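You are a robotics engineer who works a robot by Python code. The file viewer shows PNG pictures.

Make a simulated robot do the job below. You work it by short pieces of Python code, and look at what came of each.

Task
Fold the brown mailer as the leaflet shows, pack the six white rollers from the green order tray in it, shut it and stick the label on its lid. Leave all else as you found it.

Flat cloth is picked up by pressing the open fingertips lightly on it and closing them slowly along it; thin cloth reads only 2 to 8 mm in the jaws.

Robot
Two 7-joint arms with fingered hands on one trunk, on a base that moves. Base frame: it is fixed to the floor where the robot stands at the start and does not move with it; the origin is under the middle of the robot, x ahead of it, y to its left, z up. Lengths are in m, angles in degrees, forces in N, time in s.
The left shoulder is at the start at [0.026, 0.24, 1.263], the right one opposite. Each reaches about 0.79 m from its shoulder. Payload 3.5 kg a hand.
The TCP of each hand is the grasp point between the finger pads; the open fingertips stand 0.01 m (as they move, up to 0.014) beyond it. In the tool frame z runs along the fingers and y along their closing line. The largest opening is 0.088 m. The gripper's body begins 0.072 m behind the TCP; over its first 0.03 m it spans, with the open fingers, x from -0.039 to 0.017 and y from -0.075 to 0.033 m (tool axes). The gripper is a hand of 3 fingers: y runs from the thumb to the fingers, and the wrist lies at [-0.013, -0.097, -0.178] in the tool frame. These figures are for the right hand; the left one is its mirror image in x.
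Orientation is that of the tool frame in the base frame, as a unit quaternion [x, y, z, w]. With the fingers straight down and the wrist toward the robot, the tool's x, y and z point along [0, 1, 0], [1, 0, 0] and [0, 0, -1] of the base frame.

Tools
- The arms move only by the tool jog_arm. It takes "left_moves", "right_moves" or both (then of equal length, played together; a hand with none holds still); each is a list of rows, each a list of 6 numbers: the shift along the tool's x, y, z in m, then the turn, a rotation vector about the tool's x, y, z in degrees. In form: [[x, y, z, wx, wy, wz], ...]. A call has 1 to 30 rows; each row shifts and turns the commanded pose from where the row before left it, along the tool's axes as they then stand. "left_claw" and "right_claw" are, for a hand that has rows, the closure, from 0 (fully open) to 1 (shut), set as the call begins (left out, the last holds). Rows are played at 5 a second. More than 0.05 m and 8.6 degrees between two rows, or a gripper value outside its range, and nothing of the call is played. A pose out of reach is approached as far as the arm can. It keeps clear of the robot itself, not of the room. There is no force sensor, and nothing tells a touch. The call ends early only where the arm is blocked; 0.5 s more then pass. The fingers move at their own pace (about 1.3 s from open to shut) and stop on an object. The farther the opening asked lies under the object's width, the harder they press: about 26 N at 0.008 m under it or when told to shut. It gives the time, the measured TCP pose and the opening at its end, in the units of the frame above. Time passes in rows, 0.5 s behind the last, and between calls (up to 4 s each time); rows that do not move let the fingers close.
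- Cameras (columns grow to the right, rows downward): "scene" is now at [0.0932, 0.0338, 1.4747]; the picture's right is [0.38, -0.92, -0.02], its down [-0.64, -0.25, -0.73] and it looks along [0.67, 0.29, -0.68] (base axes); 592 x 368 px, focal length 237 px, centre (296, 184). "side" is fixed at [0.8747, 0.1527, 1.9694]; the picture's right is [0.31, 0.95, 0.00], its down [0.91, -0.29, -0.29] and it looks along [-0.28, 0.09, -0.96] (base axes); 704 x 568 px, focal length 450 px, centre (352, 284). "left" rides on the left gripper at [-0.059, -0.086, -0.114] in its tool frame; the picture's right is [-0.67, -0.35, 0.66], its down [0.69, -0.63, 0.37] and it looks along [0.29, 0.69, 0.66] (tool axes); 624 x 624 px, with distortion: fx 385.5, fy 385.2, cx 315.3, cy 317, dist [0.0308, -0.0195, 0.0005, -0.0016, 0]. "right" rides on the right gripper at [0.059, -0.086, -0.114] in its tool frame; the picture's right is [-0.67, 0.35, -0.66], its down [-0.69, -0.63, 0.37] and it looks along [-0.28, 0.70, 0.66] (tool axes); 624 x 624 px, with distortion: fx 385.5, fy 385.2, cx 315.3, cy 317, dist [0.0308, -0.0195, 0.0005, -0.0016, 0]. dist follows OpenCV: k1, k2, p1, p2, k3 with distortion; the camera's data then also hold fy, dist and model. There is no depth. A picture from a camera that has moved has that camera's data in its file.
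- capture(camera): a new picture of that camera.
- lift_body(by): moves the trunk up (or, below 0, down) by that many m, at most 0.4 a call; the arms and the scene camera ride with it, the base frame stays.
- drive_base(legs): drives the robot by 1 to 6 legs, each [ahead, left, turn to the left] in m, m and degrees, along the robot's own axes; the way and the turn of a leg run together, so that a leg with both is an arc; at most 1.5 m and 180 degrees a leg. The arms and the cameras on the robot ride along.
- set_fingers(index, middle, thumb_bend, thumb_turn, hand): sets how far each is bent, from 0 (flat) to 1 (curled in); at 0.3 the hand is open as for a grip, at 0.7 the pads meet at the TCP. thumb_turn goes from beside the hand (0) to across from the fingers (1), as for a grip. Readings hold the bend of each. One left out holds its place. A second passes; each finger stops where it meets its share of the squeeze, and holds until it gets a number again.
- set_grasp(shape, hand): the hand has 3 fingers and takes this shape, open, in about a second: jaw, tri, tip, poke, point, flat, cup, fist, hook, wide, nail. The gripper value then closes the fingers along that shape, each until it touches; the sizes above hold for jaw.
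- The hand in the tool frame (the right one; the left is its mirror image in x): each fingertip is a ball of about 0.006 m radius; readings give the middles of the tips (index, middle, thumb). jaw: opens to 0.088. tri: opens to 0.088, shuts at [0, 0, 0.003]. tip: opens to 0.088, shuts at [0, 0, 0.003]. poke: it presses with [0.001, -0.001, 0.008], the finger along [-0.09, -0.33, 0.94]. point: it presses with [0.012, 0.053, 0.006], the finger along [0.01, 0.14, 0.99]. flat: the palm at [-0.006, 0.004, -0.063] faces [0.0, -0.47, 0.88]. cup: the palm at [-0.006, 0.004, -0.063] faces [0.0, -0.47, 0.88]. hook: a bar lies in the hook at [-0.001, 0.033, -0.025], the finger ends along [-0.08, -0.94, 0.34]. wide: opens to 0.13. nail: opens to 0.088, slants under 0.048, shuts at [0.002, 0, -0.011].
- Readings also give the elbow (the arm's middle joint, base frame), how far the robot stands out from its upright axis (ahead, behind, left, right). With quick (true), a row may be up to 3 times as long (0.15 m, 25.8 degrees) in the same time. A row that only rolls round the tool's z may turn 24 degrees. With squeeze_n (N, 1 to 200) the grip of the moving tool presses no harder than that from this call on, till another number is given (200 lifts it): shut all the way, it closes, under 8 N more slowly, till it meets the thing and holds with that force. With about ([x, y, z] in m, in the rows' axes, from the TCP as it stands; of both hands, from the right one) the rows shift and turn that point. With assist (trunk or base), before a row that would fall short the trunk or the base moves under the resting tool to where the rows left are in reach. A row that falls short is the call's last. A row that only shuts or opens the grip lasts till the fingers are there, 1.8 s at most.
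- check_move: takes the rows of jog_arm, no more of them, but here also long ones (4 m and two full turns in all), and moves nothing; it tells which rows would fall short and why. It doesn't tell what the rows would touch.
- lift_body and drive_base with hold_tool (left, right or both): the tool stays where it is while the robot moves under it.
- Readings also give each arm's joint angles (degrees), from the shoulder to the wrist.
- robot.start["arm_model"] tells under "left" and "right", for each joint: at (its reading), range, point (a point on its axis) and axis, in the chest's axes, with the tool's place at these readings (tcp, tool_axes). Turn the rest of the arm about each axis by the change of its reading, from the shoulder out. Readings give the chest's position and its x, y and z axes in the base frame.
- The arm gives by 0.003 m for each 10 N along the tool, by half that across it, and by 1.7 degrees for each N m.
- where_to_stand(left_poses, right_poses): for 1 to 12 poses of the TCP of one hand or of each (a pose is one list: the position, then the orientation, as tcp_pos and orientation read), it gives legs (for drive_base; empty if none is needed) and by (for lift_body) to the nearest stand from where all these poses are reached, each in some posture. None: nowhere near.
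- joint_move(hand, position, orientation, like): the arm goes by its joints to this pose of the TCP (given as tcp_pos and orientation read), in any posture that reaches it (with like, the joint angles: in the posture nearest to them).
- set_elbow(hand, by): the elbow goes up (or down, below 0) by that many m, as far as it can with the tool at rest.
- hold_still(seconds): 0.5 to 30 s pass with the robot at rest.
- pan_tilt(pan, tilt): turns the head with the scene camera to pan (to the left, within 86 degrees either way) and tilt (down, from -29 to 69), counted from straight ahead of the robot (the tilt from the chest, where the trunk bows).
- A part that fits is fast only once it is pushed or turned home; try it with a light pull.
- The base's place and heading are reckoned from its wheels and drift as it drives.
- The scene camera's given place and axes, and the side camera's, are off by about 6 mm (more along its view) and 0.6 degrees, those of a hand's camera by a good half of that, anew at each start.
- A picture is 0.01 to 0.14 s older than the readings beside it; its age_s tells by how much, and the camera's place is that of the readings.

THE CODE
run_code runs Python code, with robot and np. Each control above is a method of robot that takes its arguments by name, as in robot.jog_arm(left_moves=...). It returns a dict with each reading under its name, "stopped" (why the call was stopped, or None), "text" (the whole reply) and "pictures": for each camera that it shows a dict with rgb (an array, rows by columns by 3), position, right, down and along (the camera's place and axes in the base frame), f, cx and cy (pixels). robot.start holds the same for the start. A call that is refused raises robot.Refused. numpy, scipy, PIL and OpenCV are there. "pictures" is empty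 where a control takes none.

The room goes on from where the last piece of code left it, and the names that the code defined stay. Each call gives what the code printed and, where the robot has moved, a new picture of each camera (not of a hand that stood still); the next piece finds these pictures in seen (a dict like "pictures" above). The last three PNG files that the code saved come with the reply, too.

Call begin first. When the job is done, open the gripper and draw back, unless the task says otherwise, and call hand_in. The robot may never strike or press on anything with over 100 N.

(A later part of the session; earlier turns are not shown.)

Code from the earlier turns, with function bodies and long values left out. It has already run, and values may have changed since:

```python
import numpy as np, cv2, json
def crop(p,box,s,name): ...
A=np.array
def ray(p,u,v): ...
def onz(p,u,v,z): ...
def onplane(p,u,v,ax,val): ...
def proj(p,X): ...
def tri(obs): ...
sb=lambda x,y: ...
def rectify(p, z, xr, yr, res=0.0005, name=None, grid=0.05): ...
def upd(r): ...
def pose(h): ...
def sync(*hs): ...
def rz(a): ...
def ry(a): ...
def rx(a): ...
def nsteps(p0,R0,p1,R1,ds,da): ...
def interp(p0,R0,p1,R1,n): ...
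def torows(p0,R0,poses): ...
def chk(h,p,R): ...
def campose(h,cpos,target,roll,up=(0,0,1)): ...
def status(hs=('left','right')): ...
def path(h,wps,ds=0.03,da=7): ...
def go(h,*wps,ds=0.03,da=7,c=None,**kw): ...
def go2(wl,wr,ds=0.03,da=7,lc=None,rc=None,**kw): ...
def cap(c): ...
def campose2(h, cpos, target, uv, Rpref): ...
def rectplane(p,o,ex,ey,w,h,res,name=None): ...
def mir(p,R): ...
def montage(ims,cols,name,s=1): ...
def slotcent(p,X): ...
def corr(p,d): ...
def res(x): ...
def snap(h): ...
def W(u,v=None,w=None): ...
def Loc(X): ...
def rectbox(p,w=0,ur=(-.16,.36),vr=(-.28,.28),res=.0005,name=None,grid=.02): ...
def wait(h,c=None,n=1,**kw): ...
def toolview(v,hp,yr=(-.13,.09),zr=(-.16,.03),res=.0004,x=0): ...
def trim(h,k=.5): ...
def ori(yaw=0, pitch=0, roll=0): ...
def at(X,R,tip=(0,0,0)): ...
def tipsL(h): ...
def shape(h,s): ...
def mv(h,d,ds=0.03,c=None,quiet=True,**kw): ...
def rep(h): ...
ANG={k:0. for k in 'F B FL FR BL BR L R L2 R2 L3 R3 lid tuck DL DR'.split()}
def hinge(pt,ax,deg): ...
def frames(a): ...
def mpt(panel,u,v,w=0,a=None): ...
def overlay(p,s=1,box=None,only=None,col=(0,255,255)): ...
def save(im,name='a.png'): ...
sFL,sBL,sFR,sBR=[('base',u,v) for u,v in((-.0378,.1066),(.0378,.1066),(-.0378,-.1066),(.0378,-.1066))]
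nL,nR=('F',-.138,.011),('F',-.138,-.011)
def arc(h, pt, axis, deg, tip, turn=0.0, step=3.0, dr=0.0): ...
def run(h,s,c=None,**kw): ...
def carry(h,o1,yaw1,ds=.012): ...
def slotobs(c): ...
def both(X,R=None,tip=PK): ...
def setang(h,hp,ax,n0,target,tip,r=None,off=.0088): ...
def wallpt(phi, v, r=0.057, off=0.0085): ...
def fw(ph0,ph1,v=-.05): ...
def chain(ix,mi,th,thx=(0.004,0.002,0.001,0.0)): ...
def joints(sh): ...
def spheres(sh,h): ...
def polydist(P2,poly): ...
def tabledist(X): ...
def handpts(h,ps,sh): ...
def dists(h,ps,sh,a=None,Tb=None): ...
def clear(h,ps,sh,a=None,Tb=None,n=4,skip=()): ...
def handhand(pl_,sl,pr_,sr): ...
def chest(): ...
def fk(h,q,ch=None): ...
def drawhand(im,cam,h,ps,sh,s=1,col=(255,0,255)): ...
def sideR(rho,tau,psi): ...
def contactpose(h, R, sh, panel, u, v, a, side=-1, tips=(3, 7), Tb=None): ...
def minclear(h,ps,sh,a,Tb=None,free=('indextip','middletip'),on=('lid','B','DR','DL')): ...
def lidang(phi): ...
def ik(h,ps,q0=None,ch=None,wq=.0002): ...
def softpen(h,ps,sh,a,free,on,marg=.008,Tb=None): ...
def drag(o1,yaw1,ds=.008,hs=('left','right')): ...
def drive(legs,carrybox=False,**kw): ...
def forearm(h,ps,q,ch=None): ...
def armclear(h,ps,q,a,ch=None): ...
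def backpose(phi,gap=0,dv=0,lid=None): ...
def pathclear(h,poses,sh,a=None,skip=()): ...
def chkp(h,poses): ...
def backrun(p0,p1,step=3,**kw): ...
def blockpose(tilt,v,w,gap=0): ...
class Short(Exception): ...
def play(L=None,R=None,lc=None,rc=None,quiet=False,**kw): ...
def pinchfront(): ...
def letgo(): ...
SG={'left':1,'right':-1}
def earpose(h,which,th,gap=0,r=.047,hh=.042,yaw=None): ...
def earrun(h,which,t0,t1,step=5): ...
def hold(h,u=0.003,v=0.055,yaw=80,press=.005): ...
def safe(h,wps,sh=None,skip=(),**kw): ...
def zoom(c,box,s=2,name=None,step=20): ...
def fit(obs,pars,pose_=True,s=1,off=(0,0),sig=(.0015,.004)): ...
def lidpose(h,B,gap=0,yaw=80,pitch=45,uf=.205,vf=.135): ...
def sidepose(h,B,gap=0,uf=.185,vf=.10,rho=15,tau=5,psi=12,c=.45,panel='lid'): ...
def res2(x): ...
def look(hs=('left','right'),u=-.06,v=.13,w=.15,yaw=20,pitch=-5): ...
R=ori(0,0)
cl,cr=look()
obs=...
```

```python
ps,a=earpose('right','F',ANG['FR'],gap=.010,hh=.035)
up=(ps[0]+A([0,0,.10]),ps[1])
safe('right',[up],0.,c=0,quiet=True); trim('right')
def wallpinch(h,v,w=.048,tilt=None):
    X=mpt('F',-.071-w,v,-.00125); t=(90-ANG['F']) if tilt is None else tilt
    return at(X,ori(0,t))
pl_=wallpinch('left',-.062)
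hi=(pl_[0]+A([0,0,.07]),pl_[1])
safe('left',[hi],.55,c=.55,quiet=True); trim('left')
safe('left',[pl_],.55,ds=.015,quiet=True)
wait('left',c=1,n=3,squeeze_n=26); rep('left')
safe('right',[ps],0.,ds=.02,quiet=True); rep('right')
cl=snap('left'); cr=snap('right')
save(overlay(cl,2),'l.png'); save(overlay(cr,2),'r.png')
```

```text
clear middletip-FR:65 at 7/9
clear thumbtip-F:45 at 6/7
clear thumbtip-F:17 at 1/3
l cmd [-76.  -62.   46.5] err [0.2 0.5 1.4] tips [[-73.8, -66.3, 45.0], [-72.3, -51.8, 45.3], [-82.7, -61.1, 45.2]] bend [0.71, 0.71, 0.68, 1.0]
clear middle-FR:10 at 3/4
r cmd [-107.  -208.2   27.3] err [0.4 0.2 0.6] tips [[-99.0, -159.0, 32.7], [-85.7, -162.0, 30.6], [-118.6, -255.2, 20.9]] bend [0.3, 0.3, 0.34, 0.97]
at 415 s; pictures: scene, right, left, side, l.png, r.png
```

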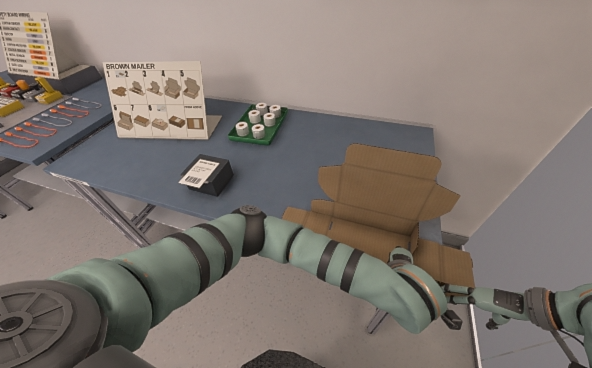

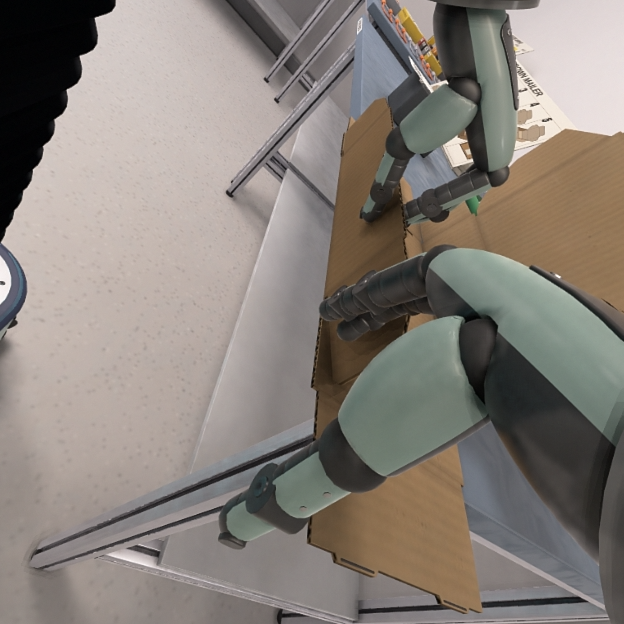

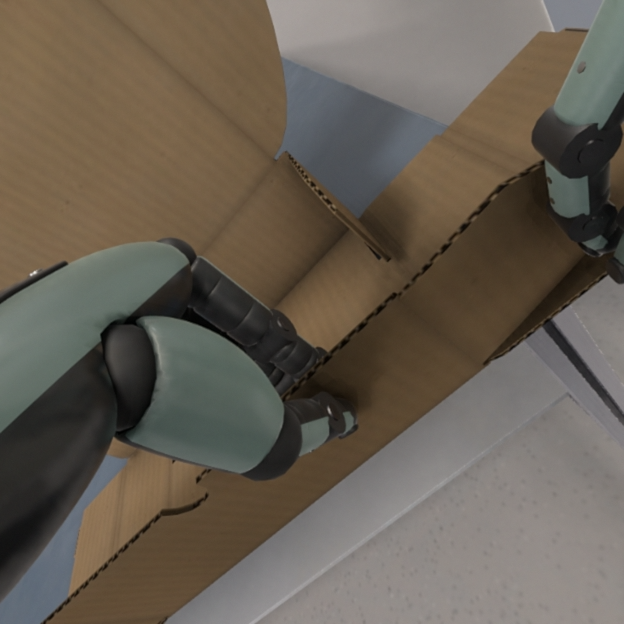

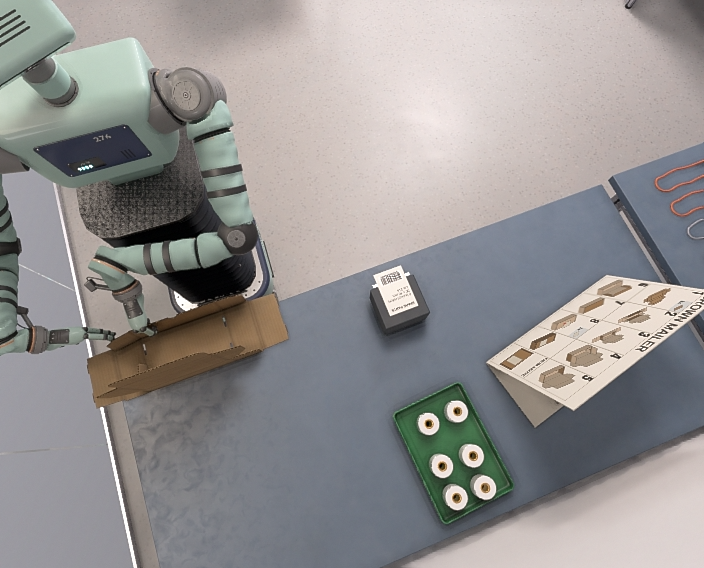

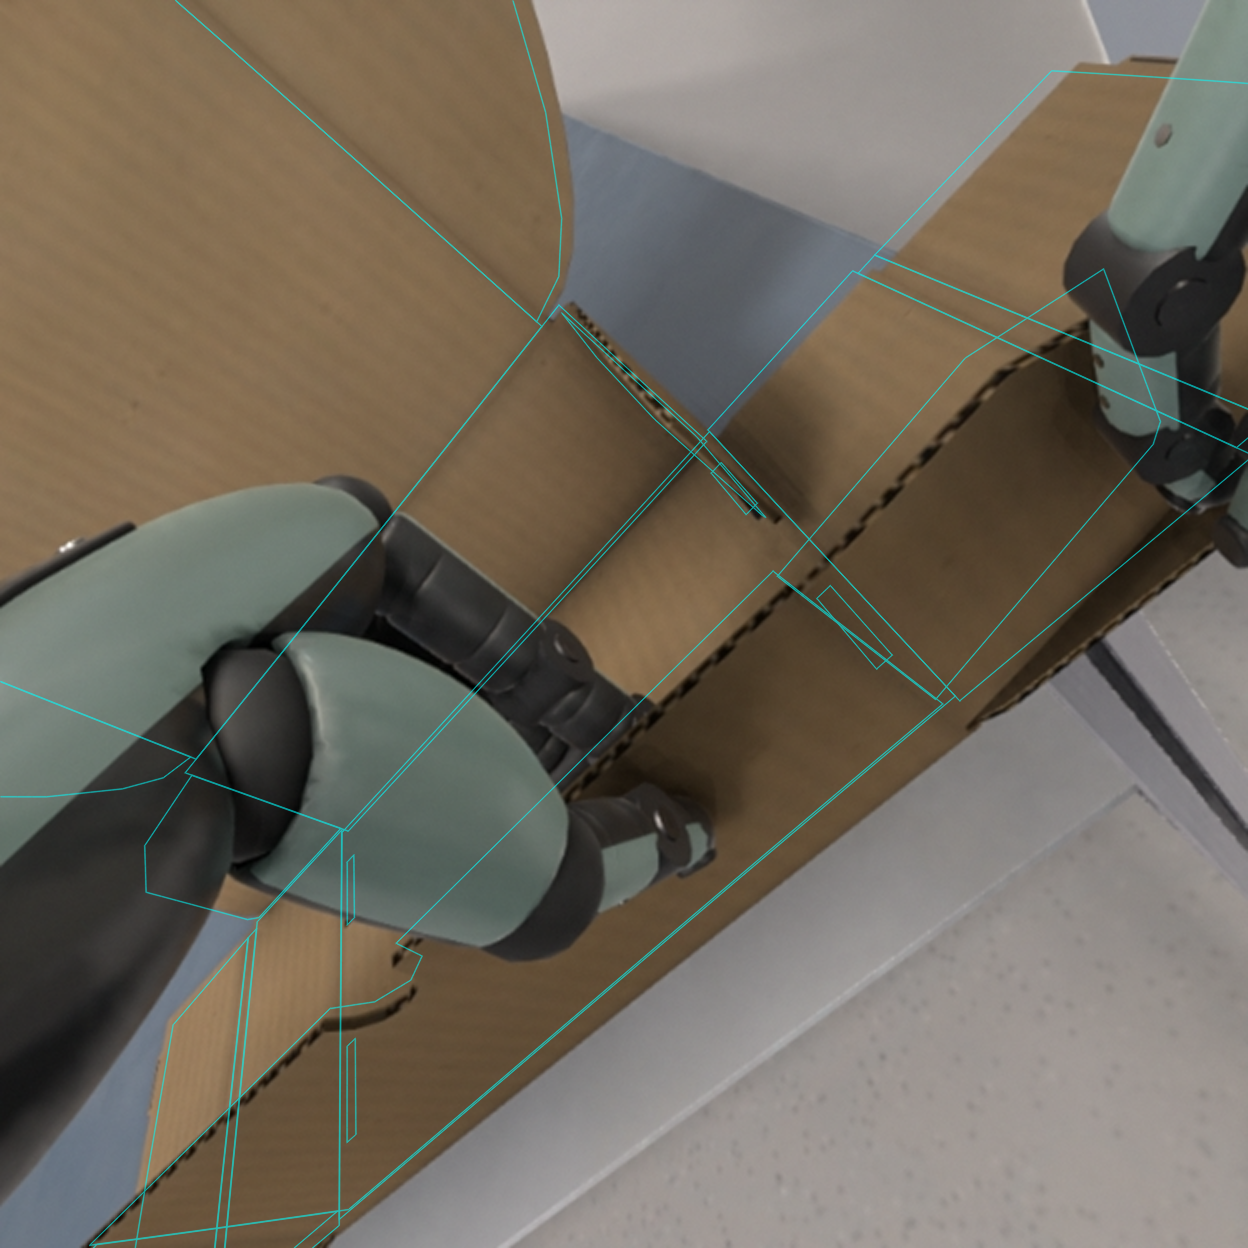

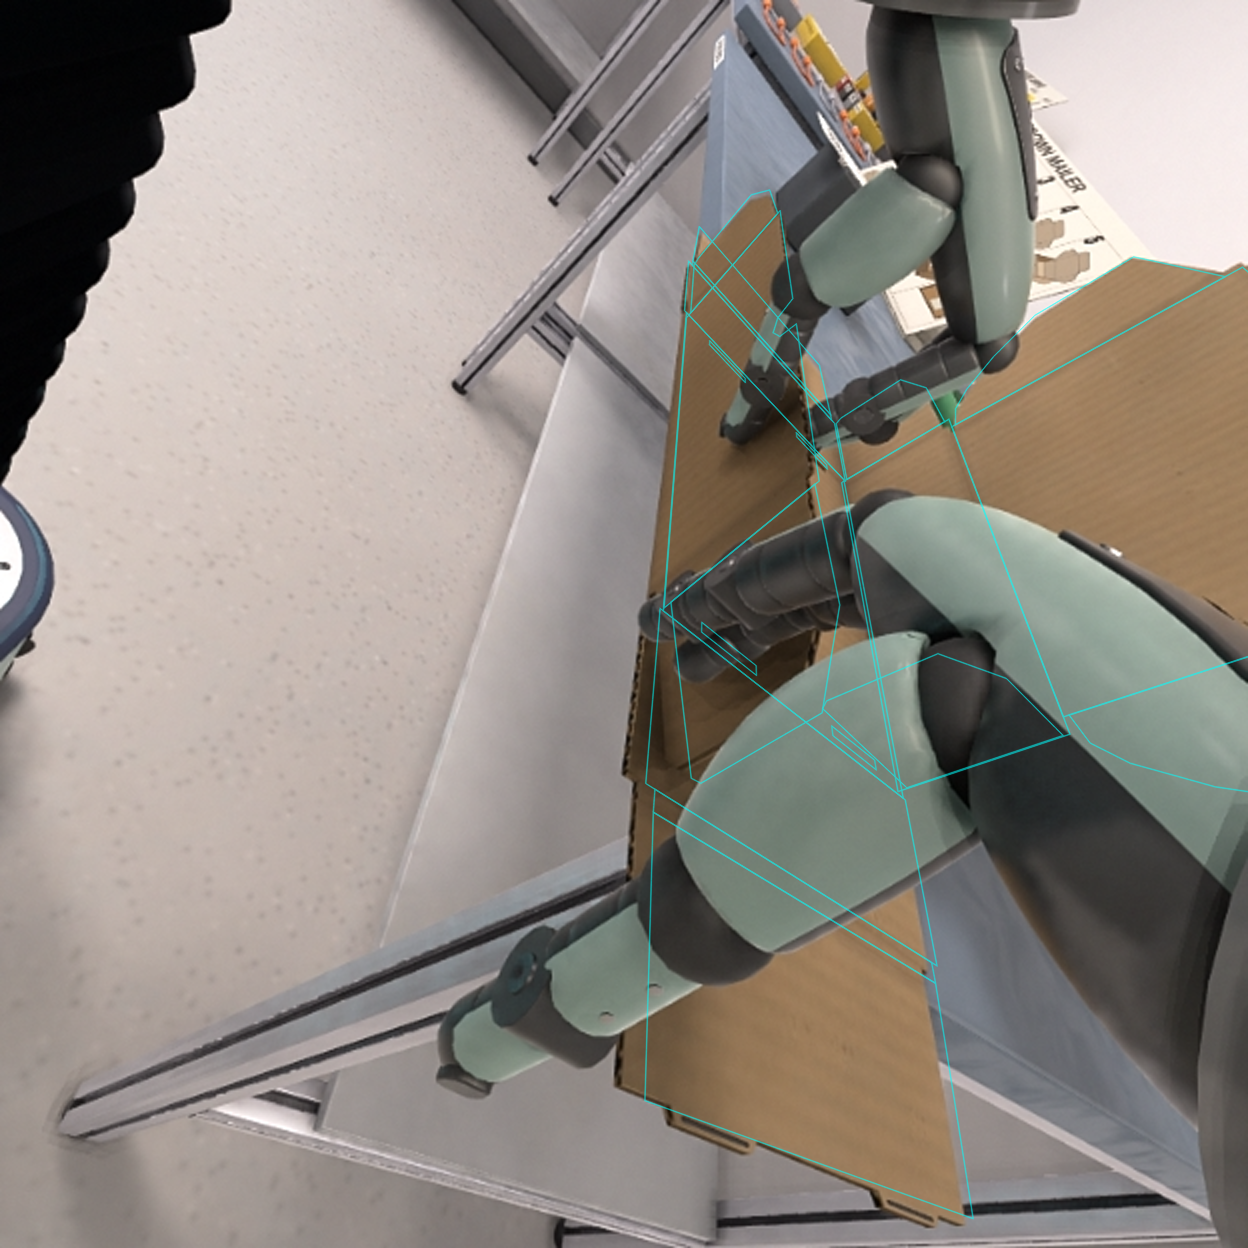

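```python
obs=[(cl,('R3',.0655,-.252),(1078,64)),(cl,('R',-.0725,-.113),(972,722)),(cl,('B',.139,-.110),(570,306)),(cl,('F',-.138,-.110),(797,590)),(cl,nR,(398,962)),
(cr,('R',-.0725,-.180),(626,773)),(cr,('R3',-.0655,-.252),(618,1083)),(cr,('R3',.0655,-.252),(962,1220))]
fit(obs,['F'],s=2)
def earrun(h,which,t0,t1,step=5,**kw):
    s=[earpose(h,which,t,**kw)[0] for t in np.linspace(t0,t1,int(np.ceil(abs(t1-t0)/step))+1)]
    t=chkp(h,s)
    if not t.startswith('every'): print(t); raise Short()
    return run(h,s,quiet=True)
earrun('right','F',10,70,hh=.035); ANG['FR']=70
rep('left');rep('right')
cl=snap('left'); cr=snap('right')
save(overlay(cl,2),'l.png')
```

```text
box [ 0.5663 -0.2017  0.8025] 2.86 {'F': '83.5±0.6'} res [ 0.2  1.2  2.3 -1.9 -0.2 -1.5 -2.3  1.3  0.5  0.4  1.1 -1.5 -0.1  1.4 -0.9 -0.2]
  cam [-0.9  0.3 -0.1] [ 0.05  0.08 -0.09]
  cam [ 0.2  0.4 -0.8] [ 0.07 -0.05  0.12]
l cmd [-71.7 -62.4  46.5] err [0.4 0.6 1.4] tips [[-69.6, -66.2, 45.0], [-70.3, -50.3, 46.1], [-79.5, -62.3, 44.6]] bend [0.71, 0.72, 0.68, 1.0]
r cmd [ -44.  -185.2   33.8] err [-0.2 -1.7 -0.5] tips [[-41.8, -137.4, 38.1], [-28.7, -137.8, 37.1], [-51.0, -235.1, 26.3]] bend [0.3, 0.3, 0.34, 0.97]
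at 421 s; pictures: scene, right, side, l.png
```

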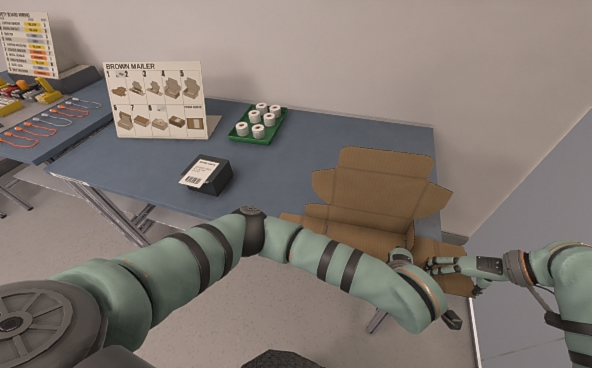

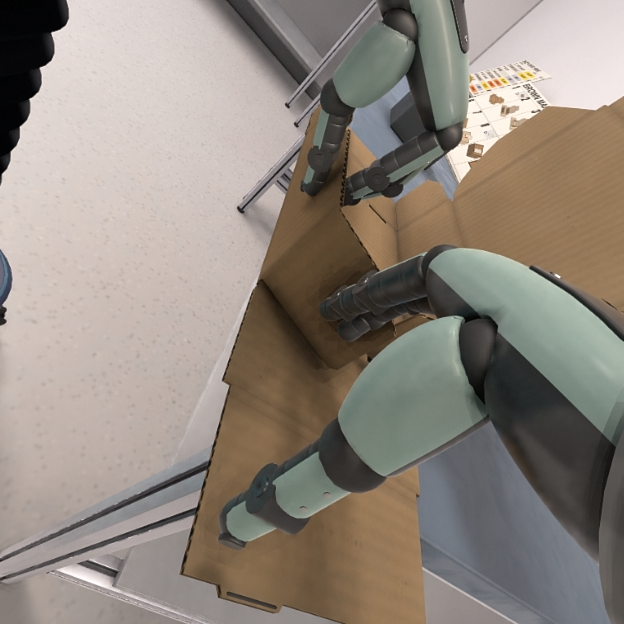

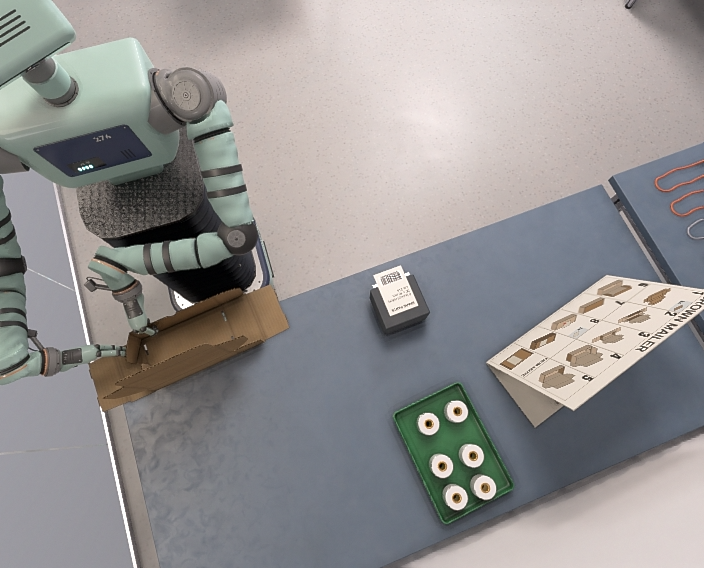

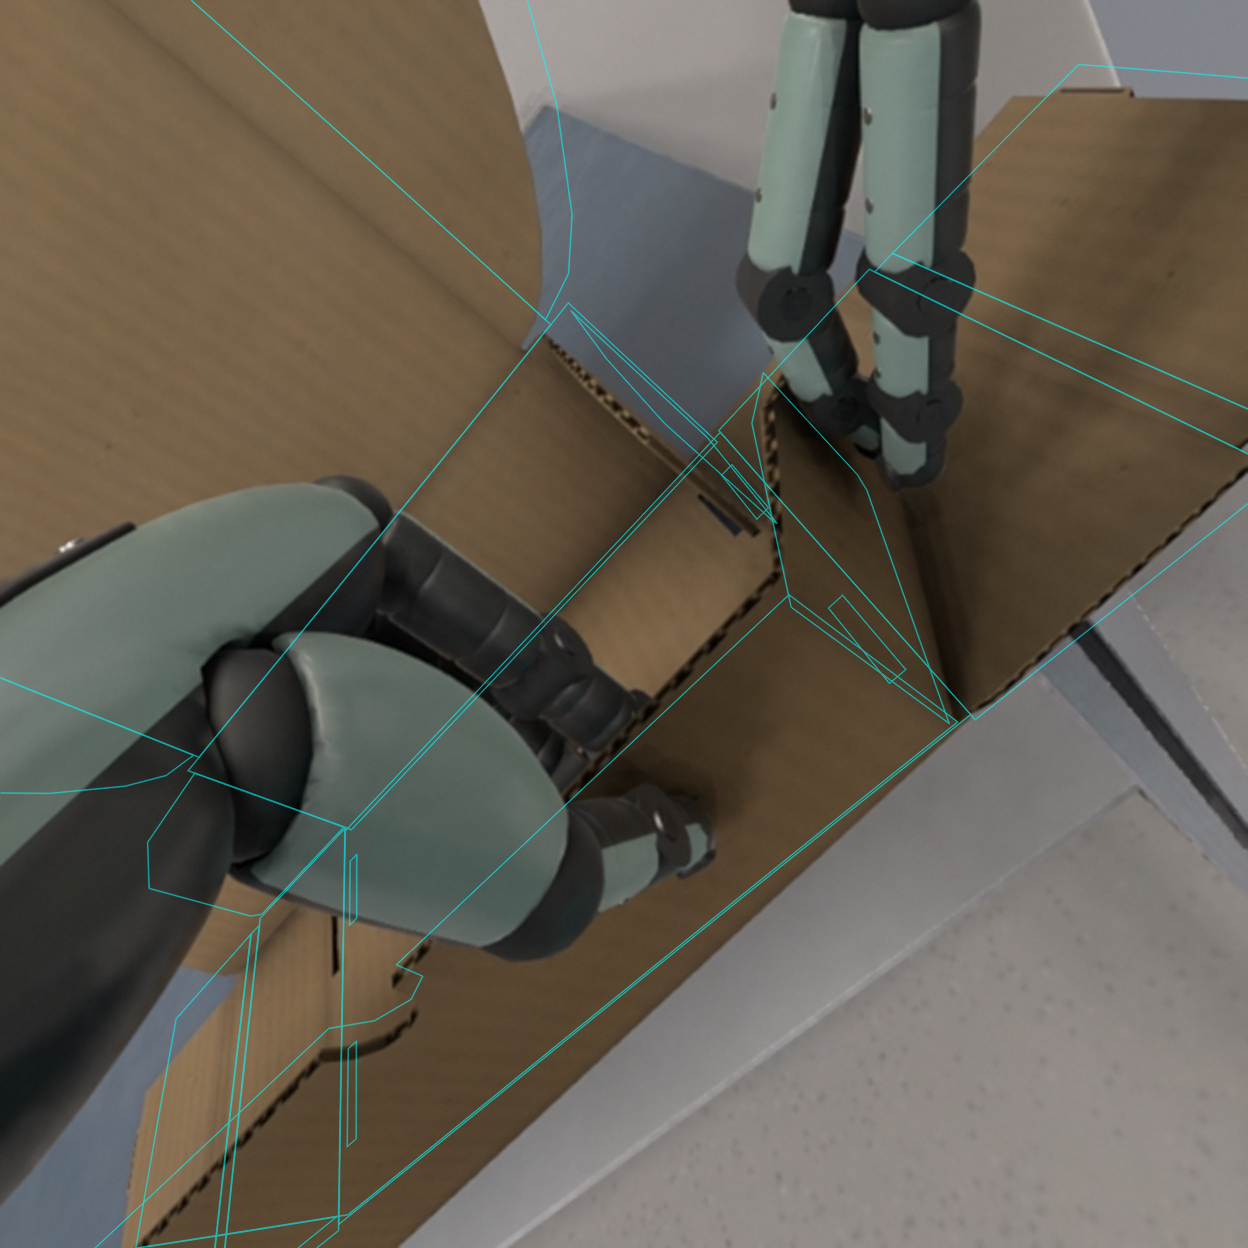

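```python
obs=[(cl,('R3',.0655,-.252),(1012,97)),(cl,('R',-.0725,-.113),(968,712)),(cl,('B',.139,-.110),(547,338)),(cl,('F',-.138,-.110),(778,573)),(cl,nR,(397,985)),(cl,('FR',-.1335,-.152),(770,420)),(cl,sBR,(720,514)),
(cr,('R',-.0725,-.180),(452,760)),(cr,('R3',-.0655,-.252),(368,1148)),(cr,('F',-.138,-.110),(686,414)),(cr,('FR',-.0745,-.174,-.0025),(670,738))]
fit(obs,['F','FR'],s=2)
save(overlay(cr,2),'r.png')
for th in (90,110,131):
    ps,a=earpose('right','F',th,hh=.035)
    print(th,handhand(pose('left'),1.0,ps,0.),'|',clear('right',ps,0.,a,n=4),'|',clear('left',pose('left'),1.,a,n=2,skip=[(n,'F') for n in('index','middle','thumb','indextip','middletip','thumbtip')]))
```

```text
box [ 0.559  -0.1959  0.8025] 7.51 {'F': '86.1±0.4', 'FR': '61.3±0.6'} res [ 1.3  2.   1.3  1.6 -2.3 -0.6  0.   2.9  1.7 -1.3 -3.5 -4.1  1.3 -0.9  1.8 -0.6  0.2  1.  -0.5 -0.1 -2.4 -0.8]
  cam [-1.3 -0.1  0.2] [0.14 0.07 0.07]
  cam [-0.9  0.5 -0.5] [ 0.03 -0.25 -0.13]
90 index/index:45 | middle-FR:-0 indextip-FR:1 middletip-FR:2 index-FR:3 | thenar-F:21 index-FR:33
110 index/index:33 | indextip-FR:-0 index-FR:2 middle-FR:4 middletip-FR:5 | thenar-F:21 index-FR:24
131 index/index:18 | indextip-FR:-0 index-FR:1 middletip-FR:9 middle-FR:9 | index-FR:10 indextip-FR:18
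at 421 s; pictures: r.png
```

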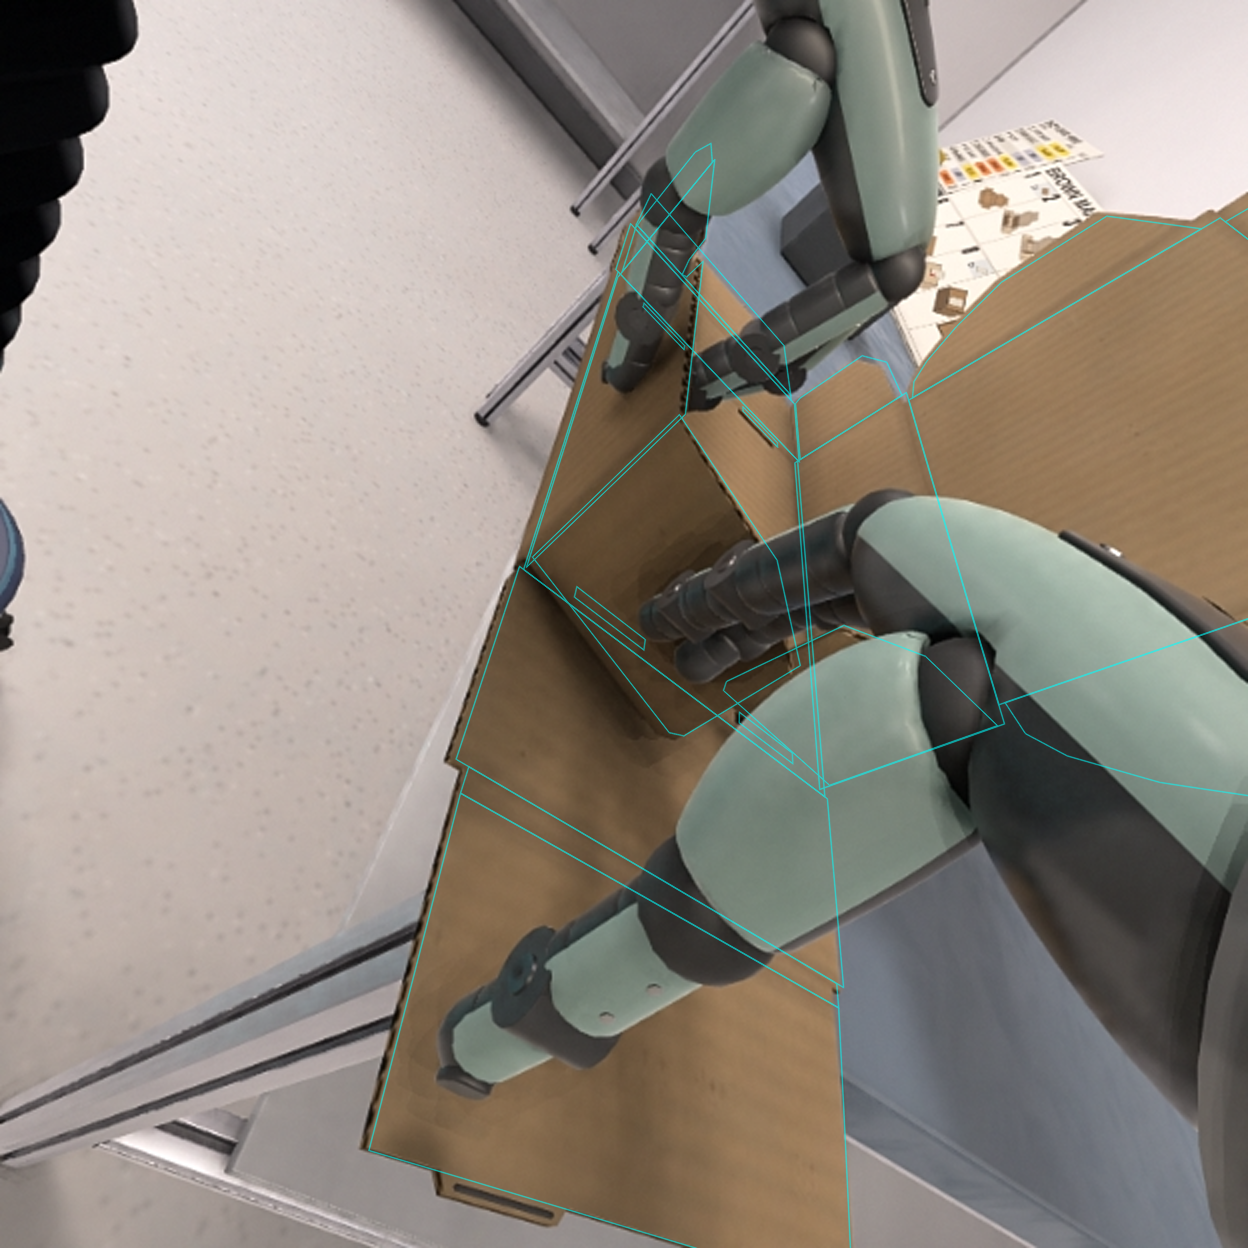

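```python
earrun('right','F',64,120,hh=.035); ANG['FR']=120
rep('left');rep('right')
cl=snap('left'); cr=snap('right')
save(overlay(cl,2),'l.png');save(overlay(cr,2),'r.png')
```

```text
l cmd [-70.  -63.1  46.5] err [0.5 0.4 1.5] tips [[-68.2, -67.1, 45.1], [-67.6, -52.0, 45.6], [-77.0, -60.5, 44.8]] bend [0.71, 0.71, 0.68, 1.0]
r cmd [ -34.6 -144.5   32.5] err [-1.6 -0.3 -0.9] tips [[-35.7, -95.2, 36.2], [-22.5, -95.1, 35.2], [-42.1, -195.2, 24.1]] bend [0.31, 0.3, 0.34, 0.97]
at 426 s; pictures: scene, right, side, l.png, r.png
```

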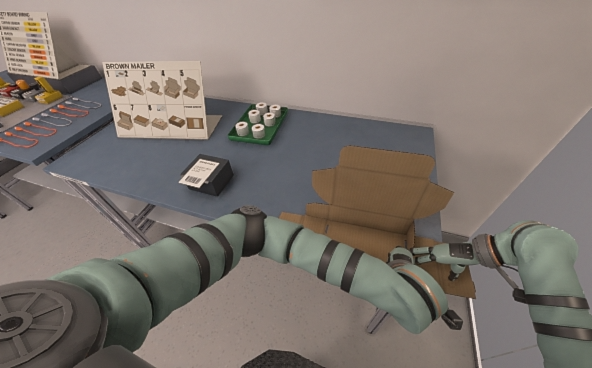

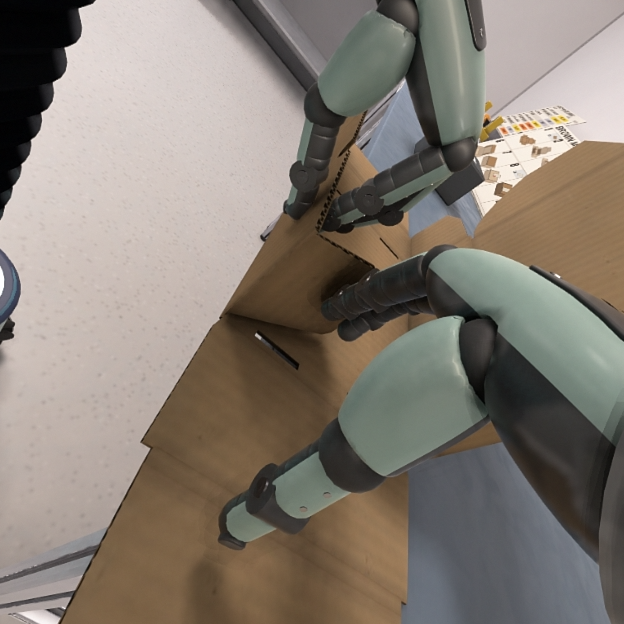

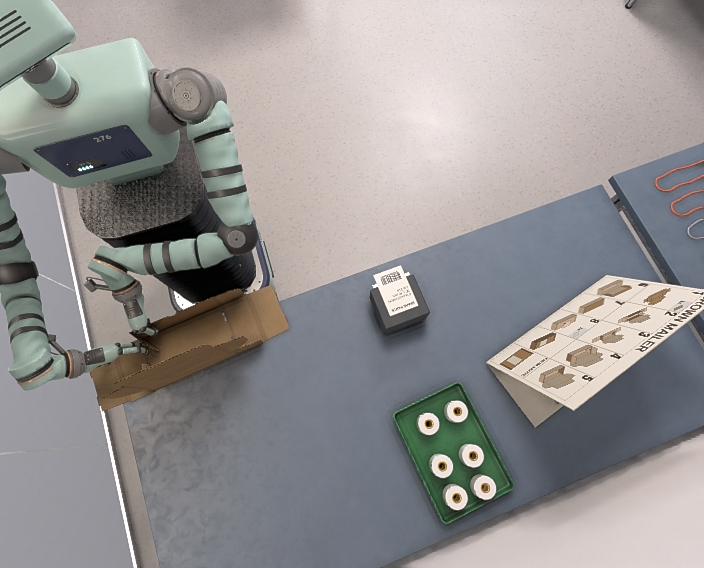

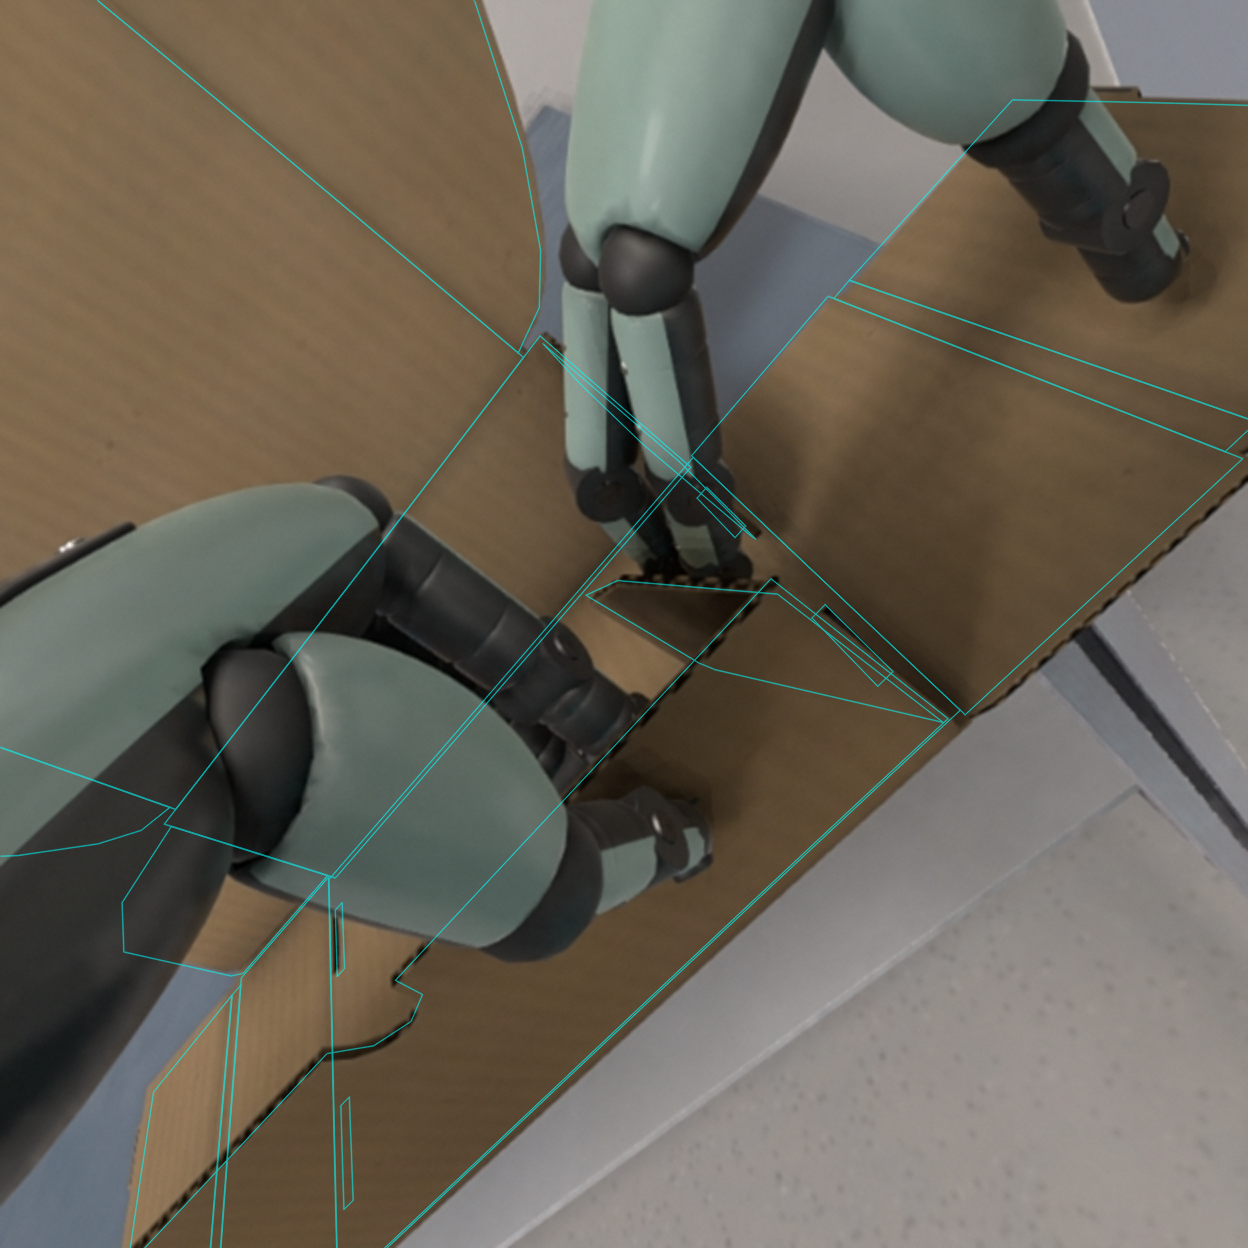

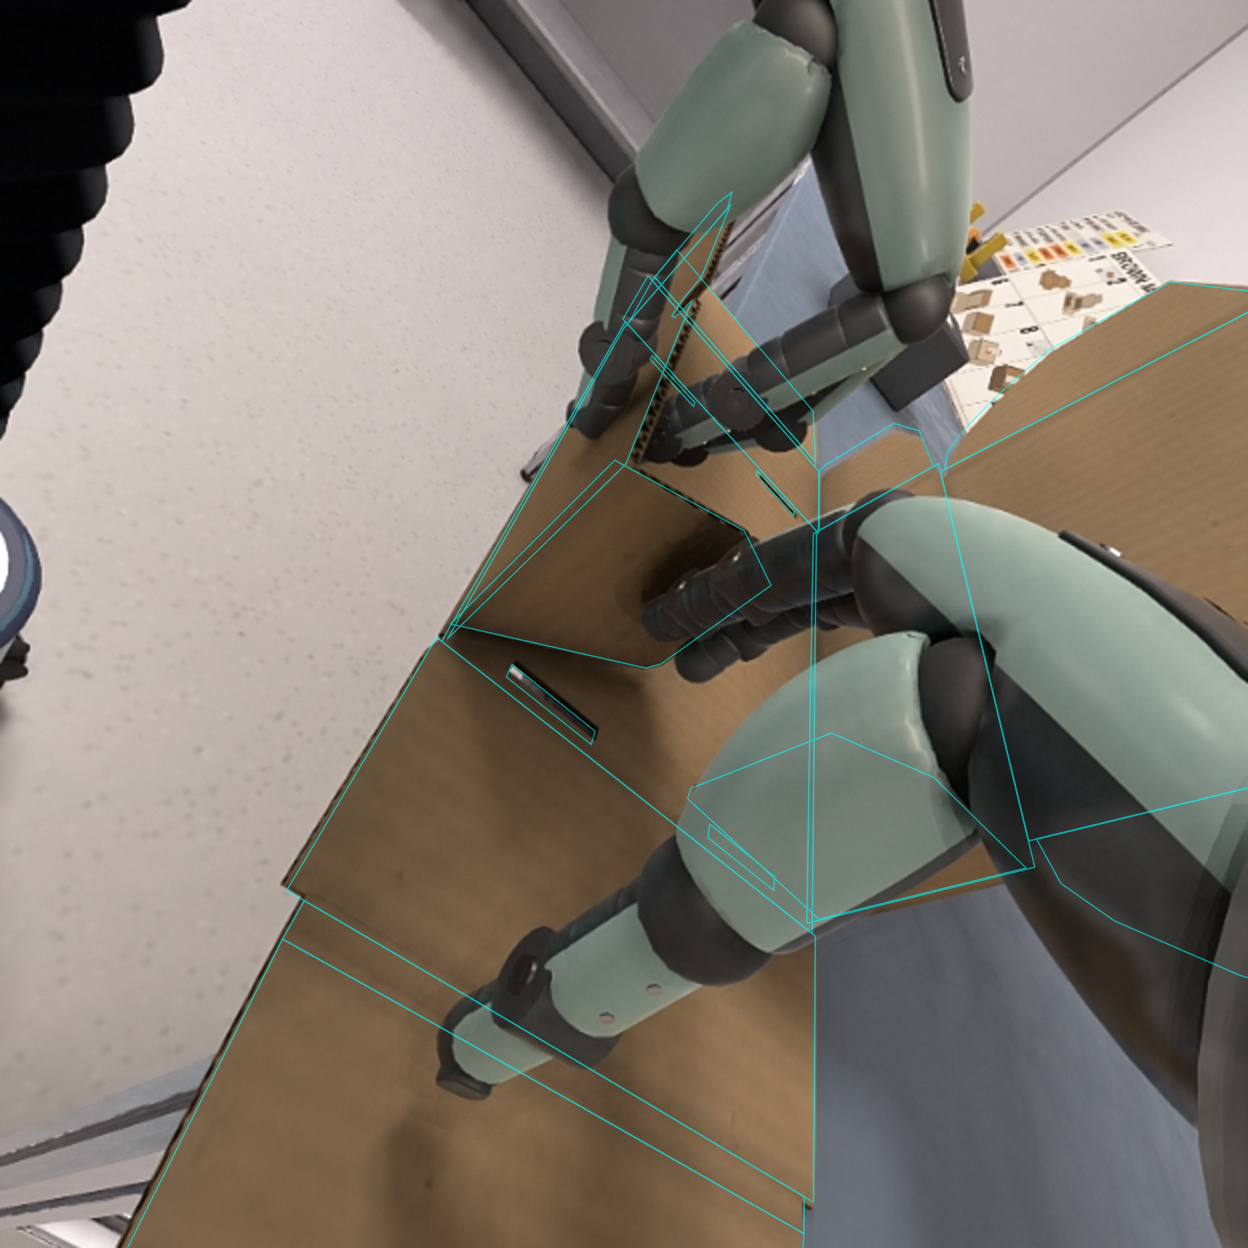

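```python
earrun('right','F',120,131,step=4,hh=.035); wait('right',n=2); ANG['FR']=131
c1=snap('left')
earrun('right','F',131,72,step=7,hh=.035)
mv('right',[0,-.012,0]); ANG['FR']=90
cl=snap('left'); cr=snap('right')
save(overlay(cl,2),'l.png');save(overlay(cr,2),'r.png')
```

```text
at 433 s; pictures: scene, right, side, l.png, r.png
```

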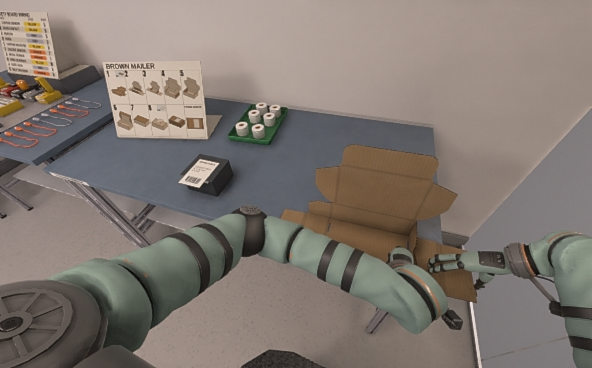

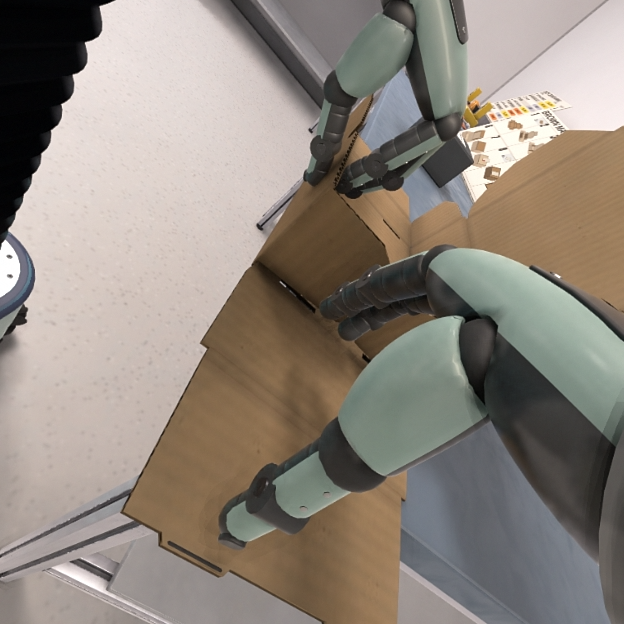

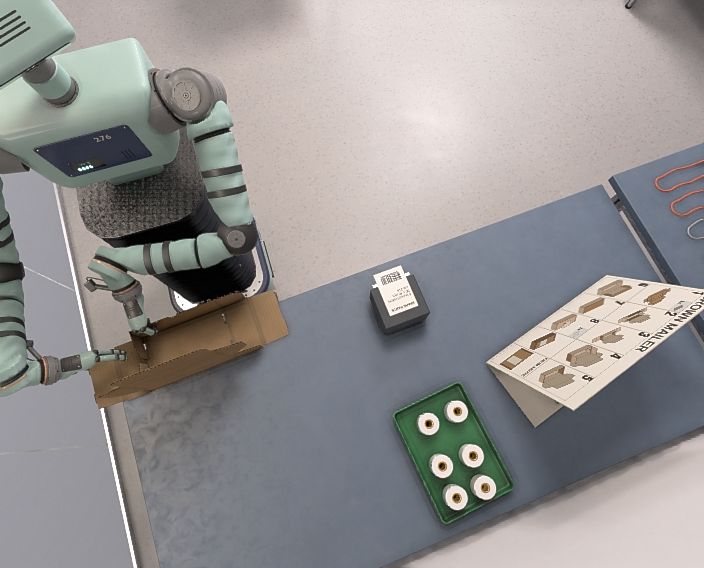

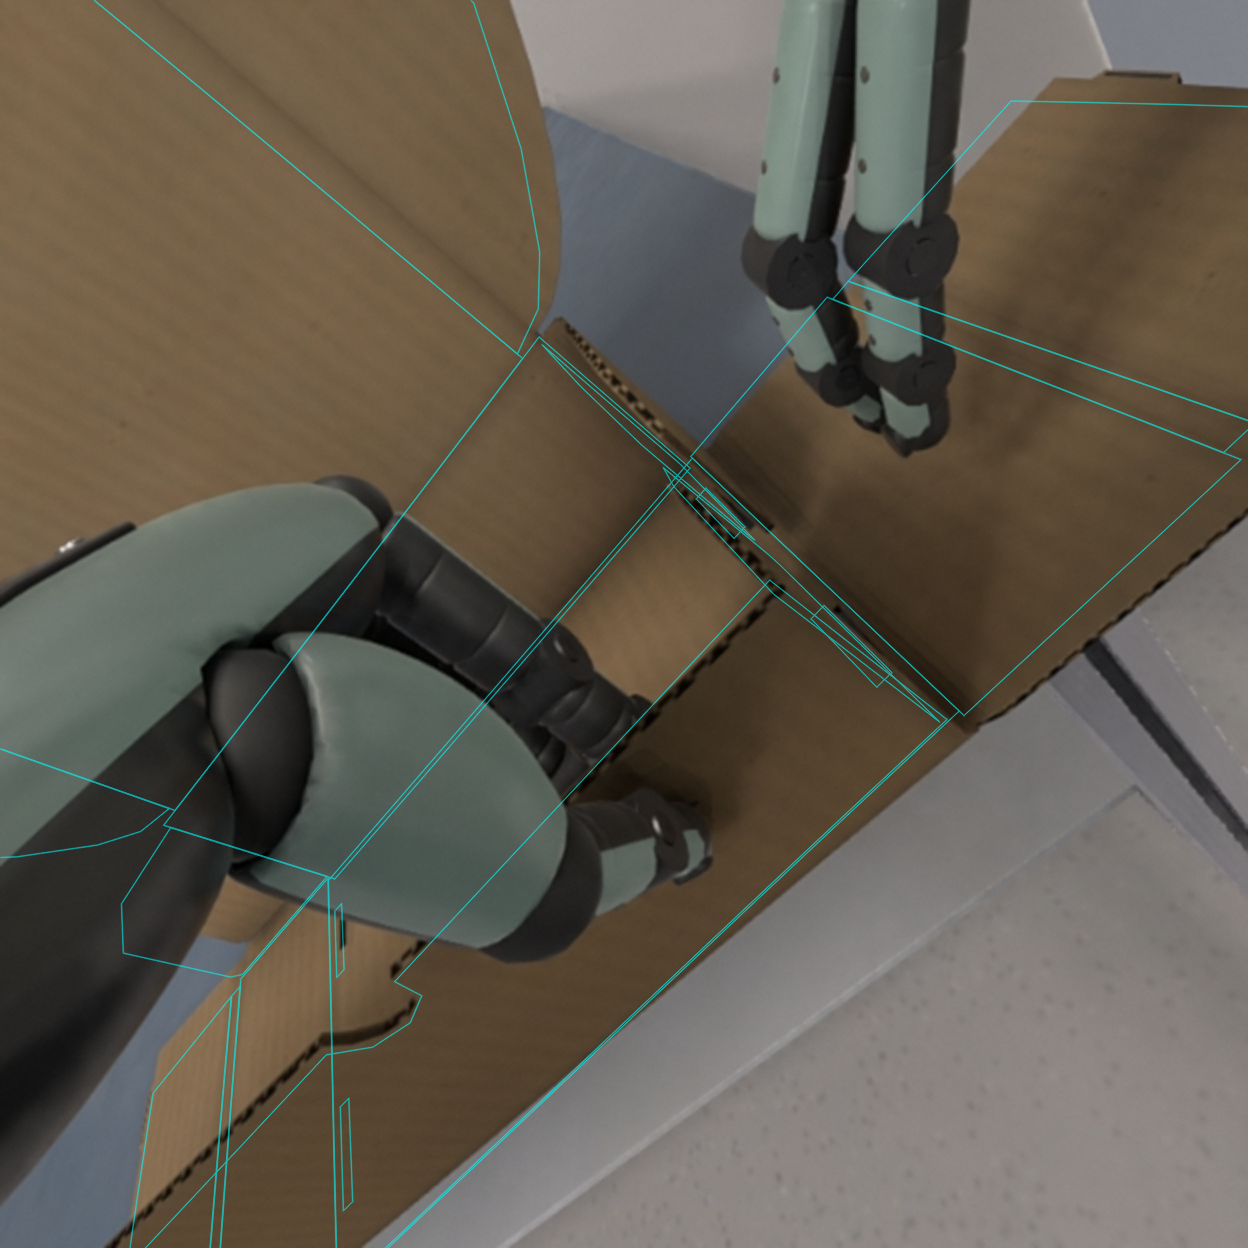

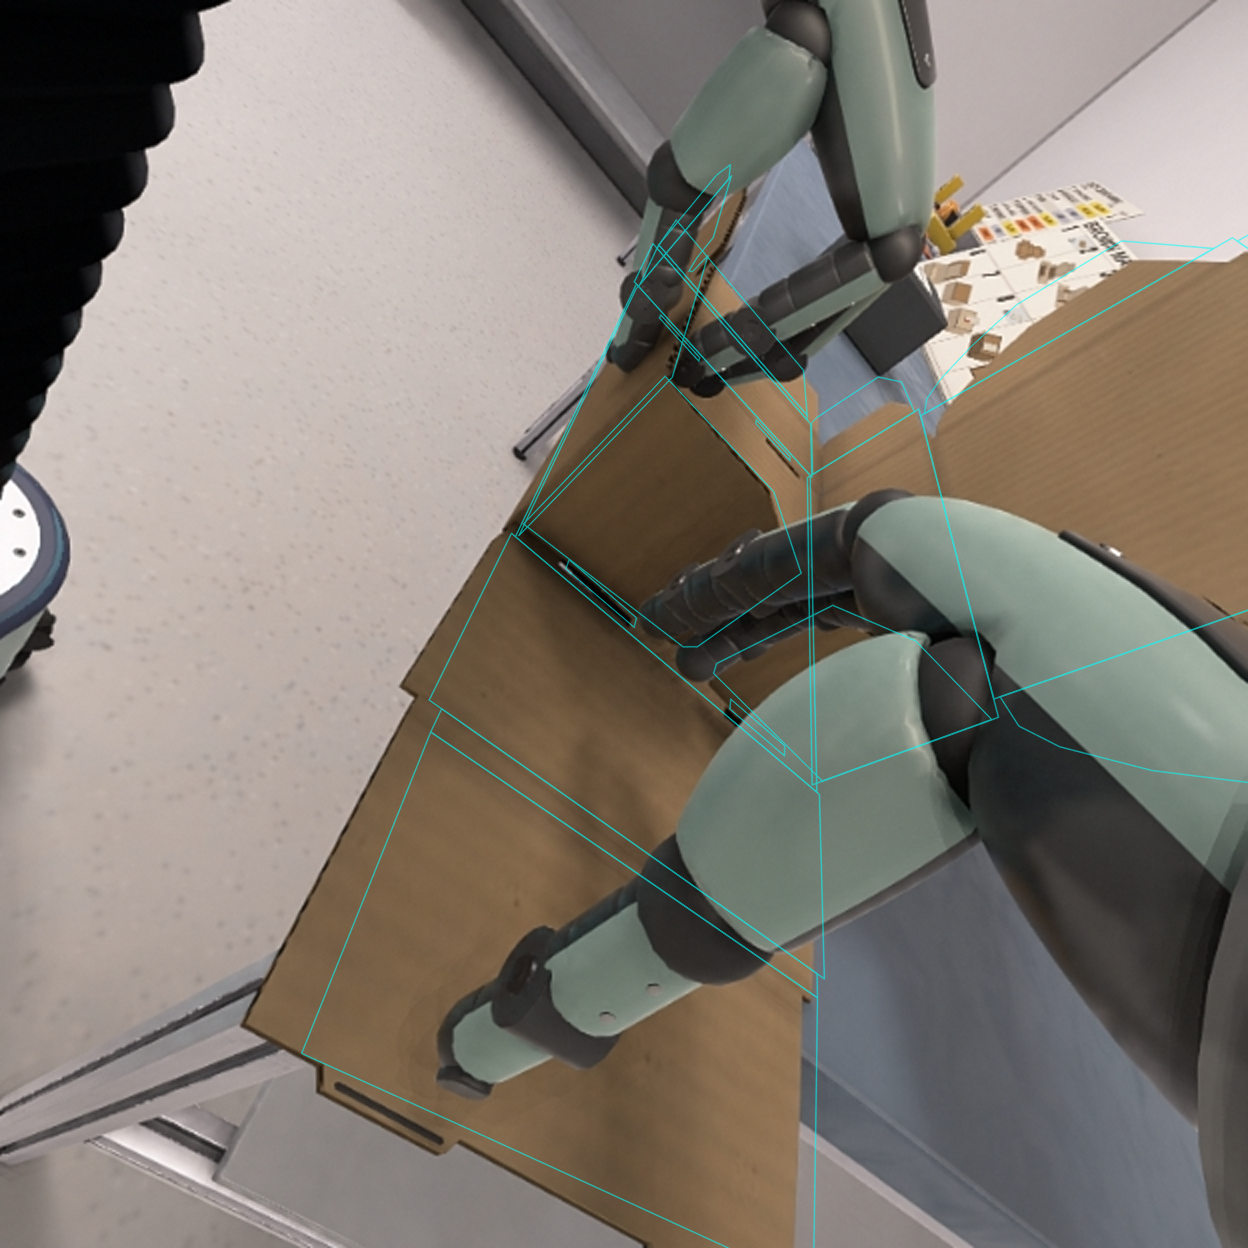

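```python
obs=[(cl,('R3',.0655,-.252),(1055,78)),(cl,('R',-.0725,-.113),(976,724)),(cl,('B',.139,-.110),(558,320)),(cl,('F',-.138,-.110),(780,592)),(cl,nR,(394,972)),(cl,('FR',-.121,-.177,-.001),(668,470)),
(cr,('R',-.0725,-.180),(405,686)),(cr,('R3',-.0655,-.252),(246,1024)),(cr,('F',-.138,-.110),(672,380)),(cr,('FR',-.1335,-.152,-.001),(770,490))]
fit(obs,['F','FR'],s=2)
mv('right',[0,-.01,.11]); trim('right')
wait('left',c=.5,n=3); mv('left',[0,0,.08]); trim('left')
cl,cr=look()
save(overlay(cl,2),'l.png');save(overlay(cr,2),'r.png')
```

```text
box [ 0.5631 -0.1993  0.8025] 4.29 {'F': '86.3±0.4', 'FR': '93.5±0.5'} res [ 0.5  0.1 -0.4  0.8 -0.3 -0.9 -0.7 -0.7  0.3 -0.3  0.7  1.   2.1 -0.4  0.   0.9 -1.9 -2.1 -0.5  1.1]
  cam [-0.7 -0.2  0.7] [0.08 0.07 0.21]
  cam [-0.1 -0.6 -1.2] [ 0.13 -0.08 -0.27]
at 445 s; pictures: scene, right, left, side, l.png, r.png
```

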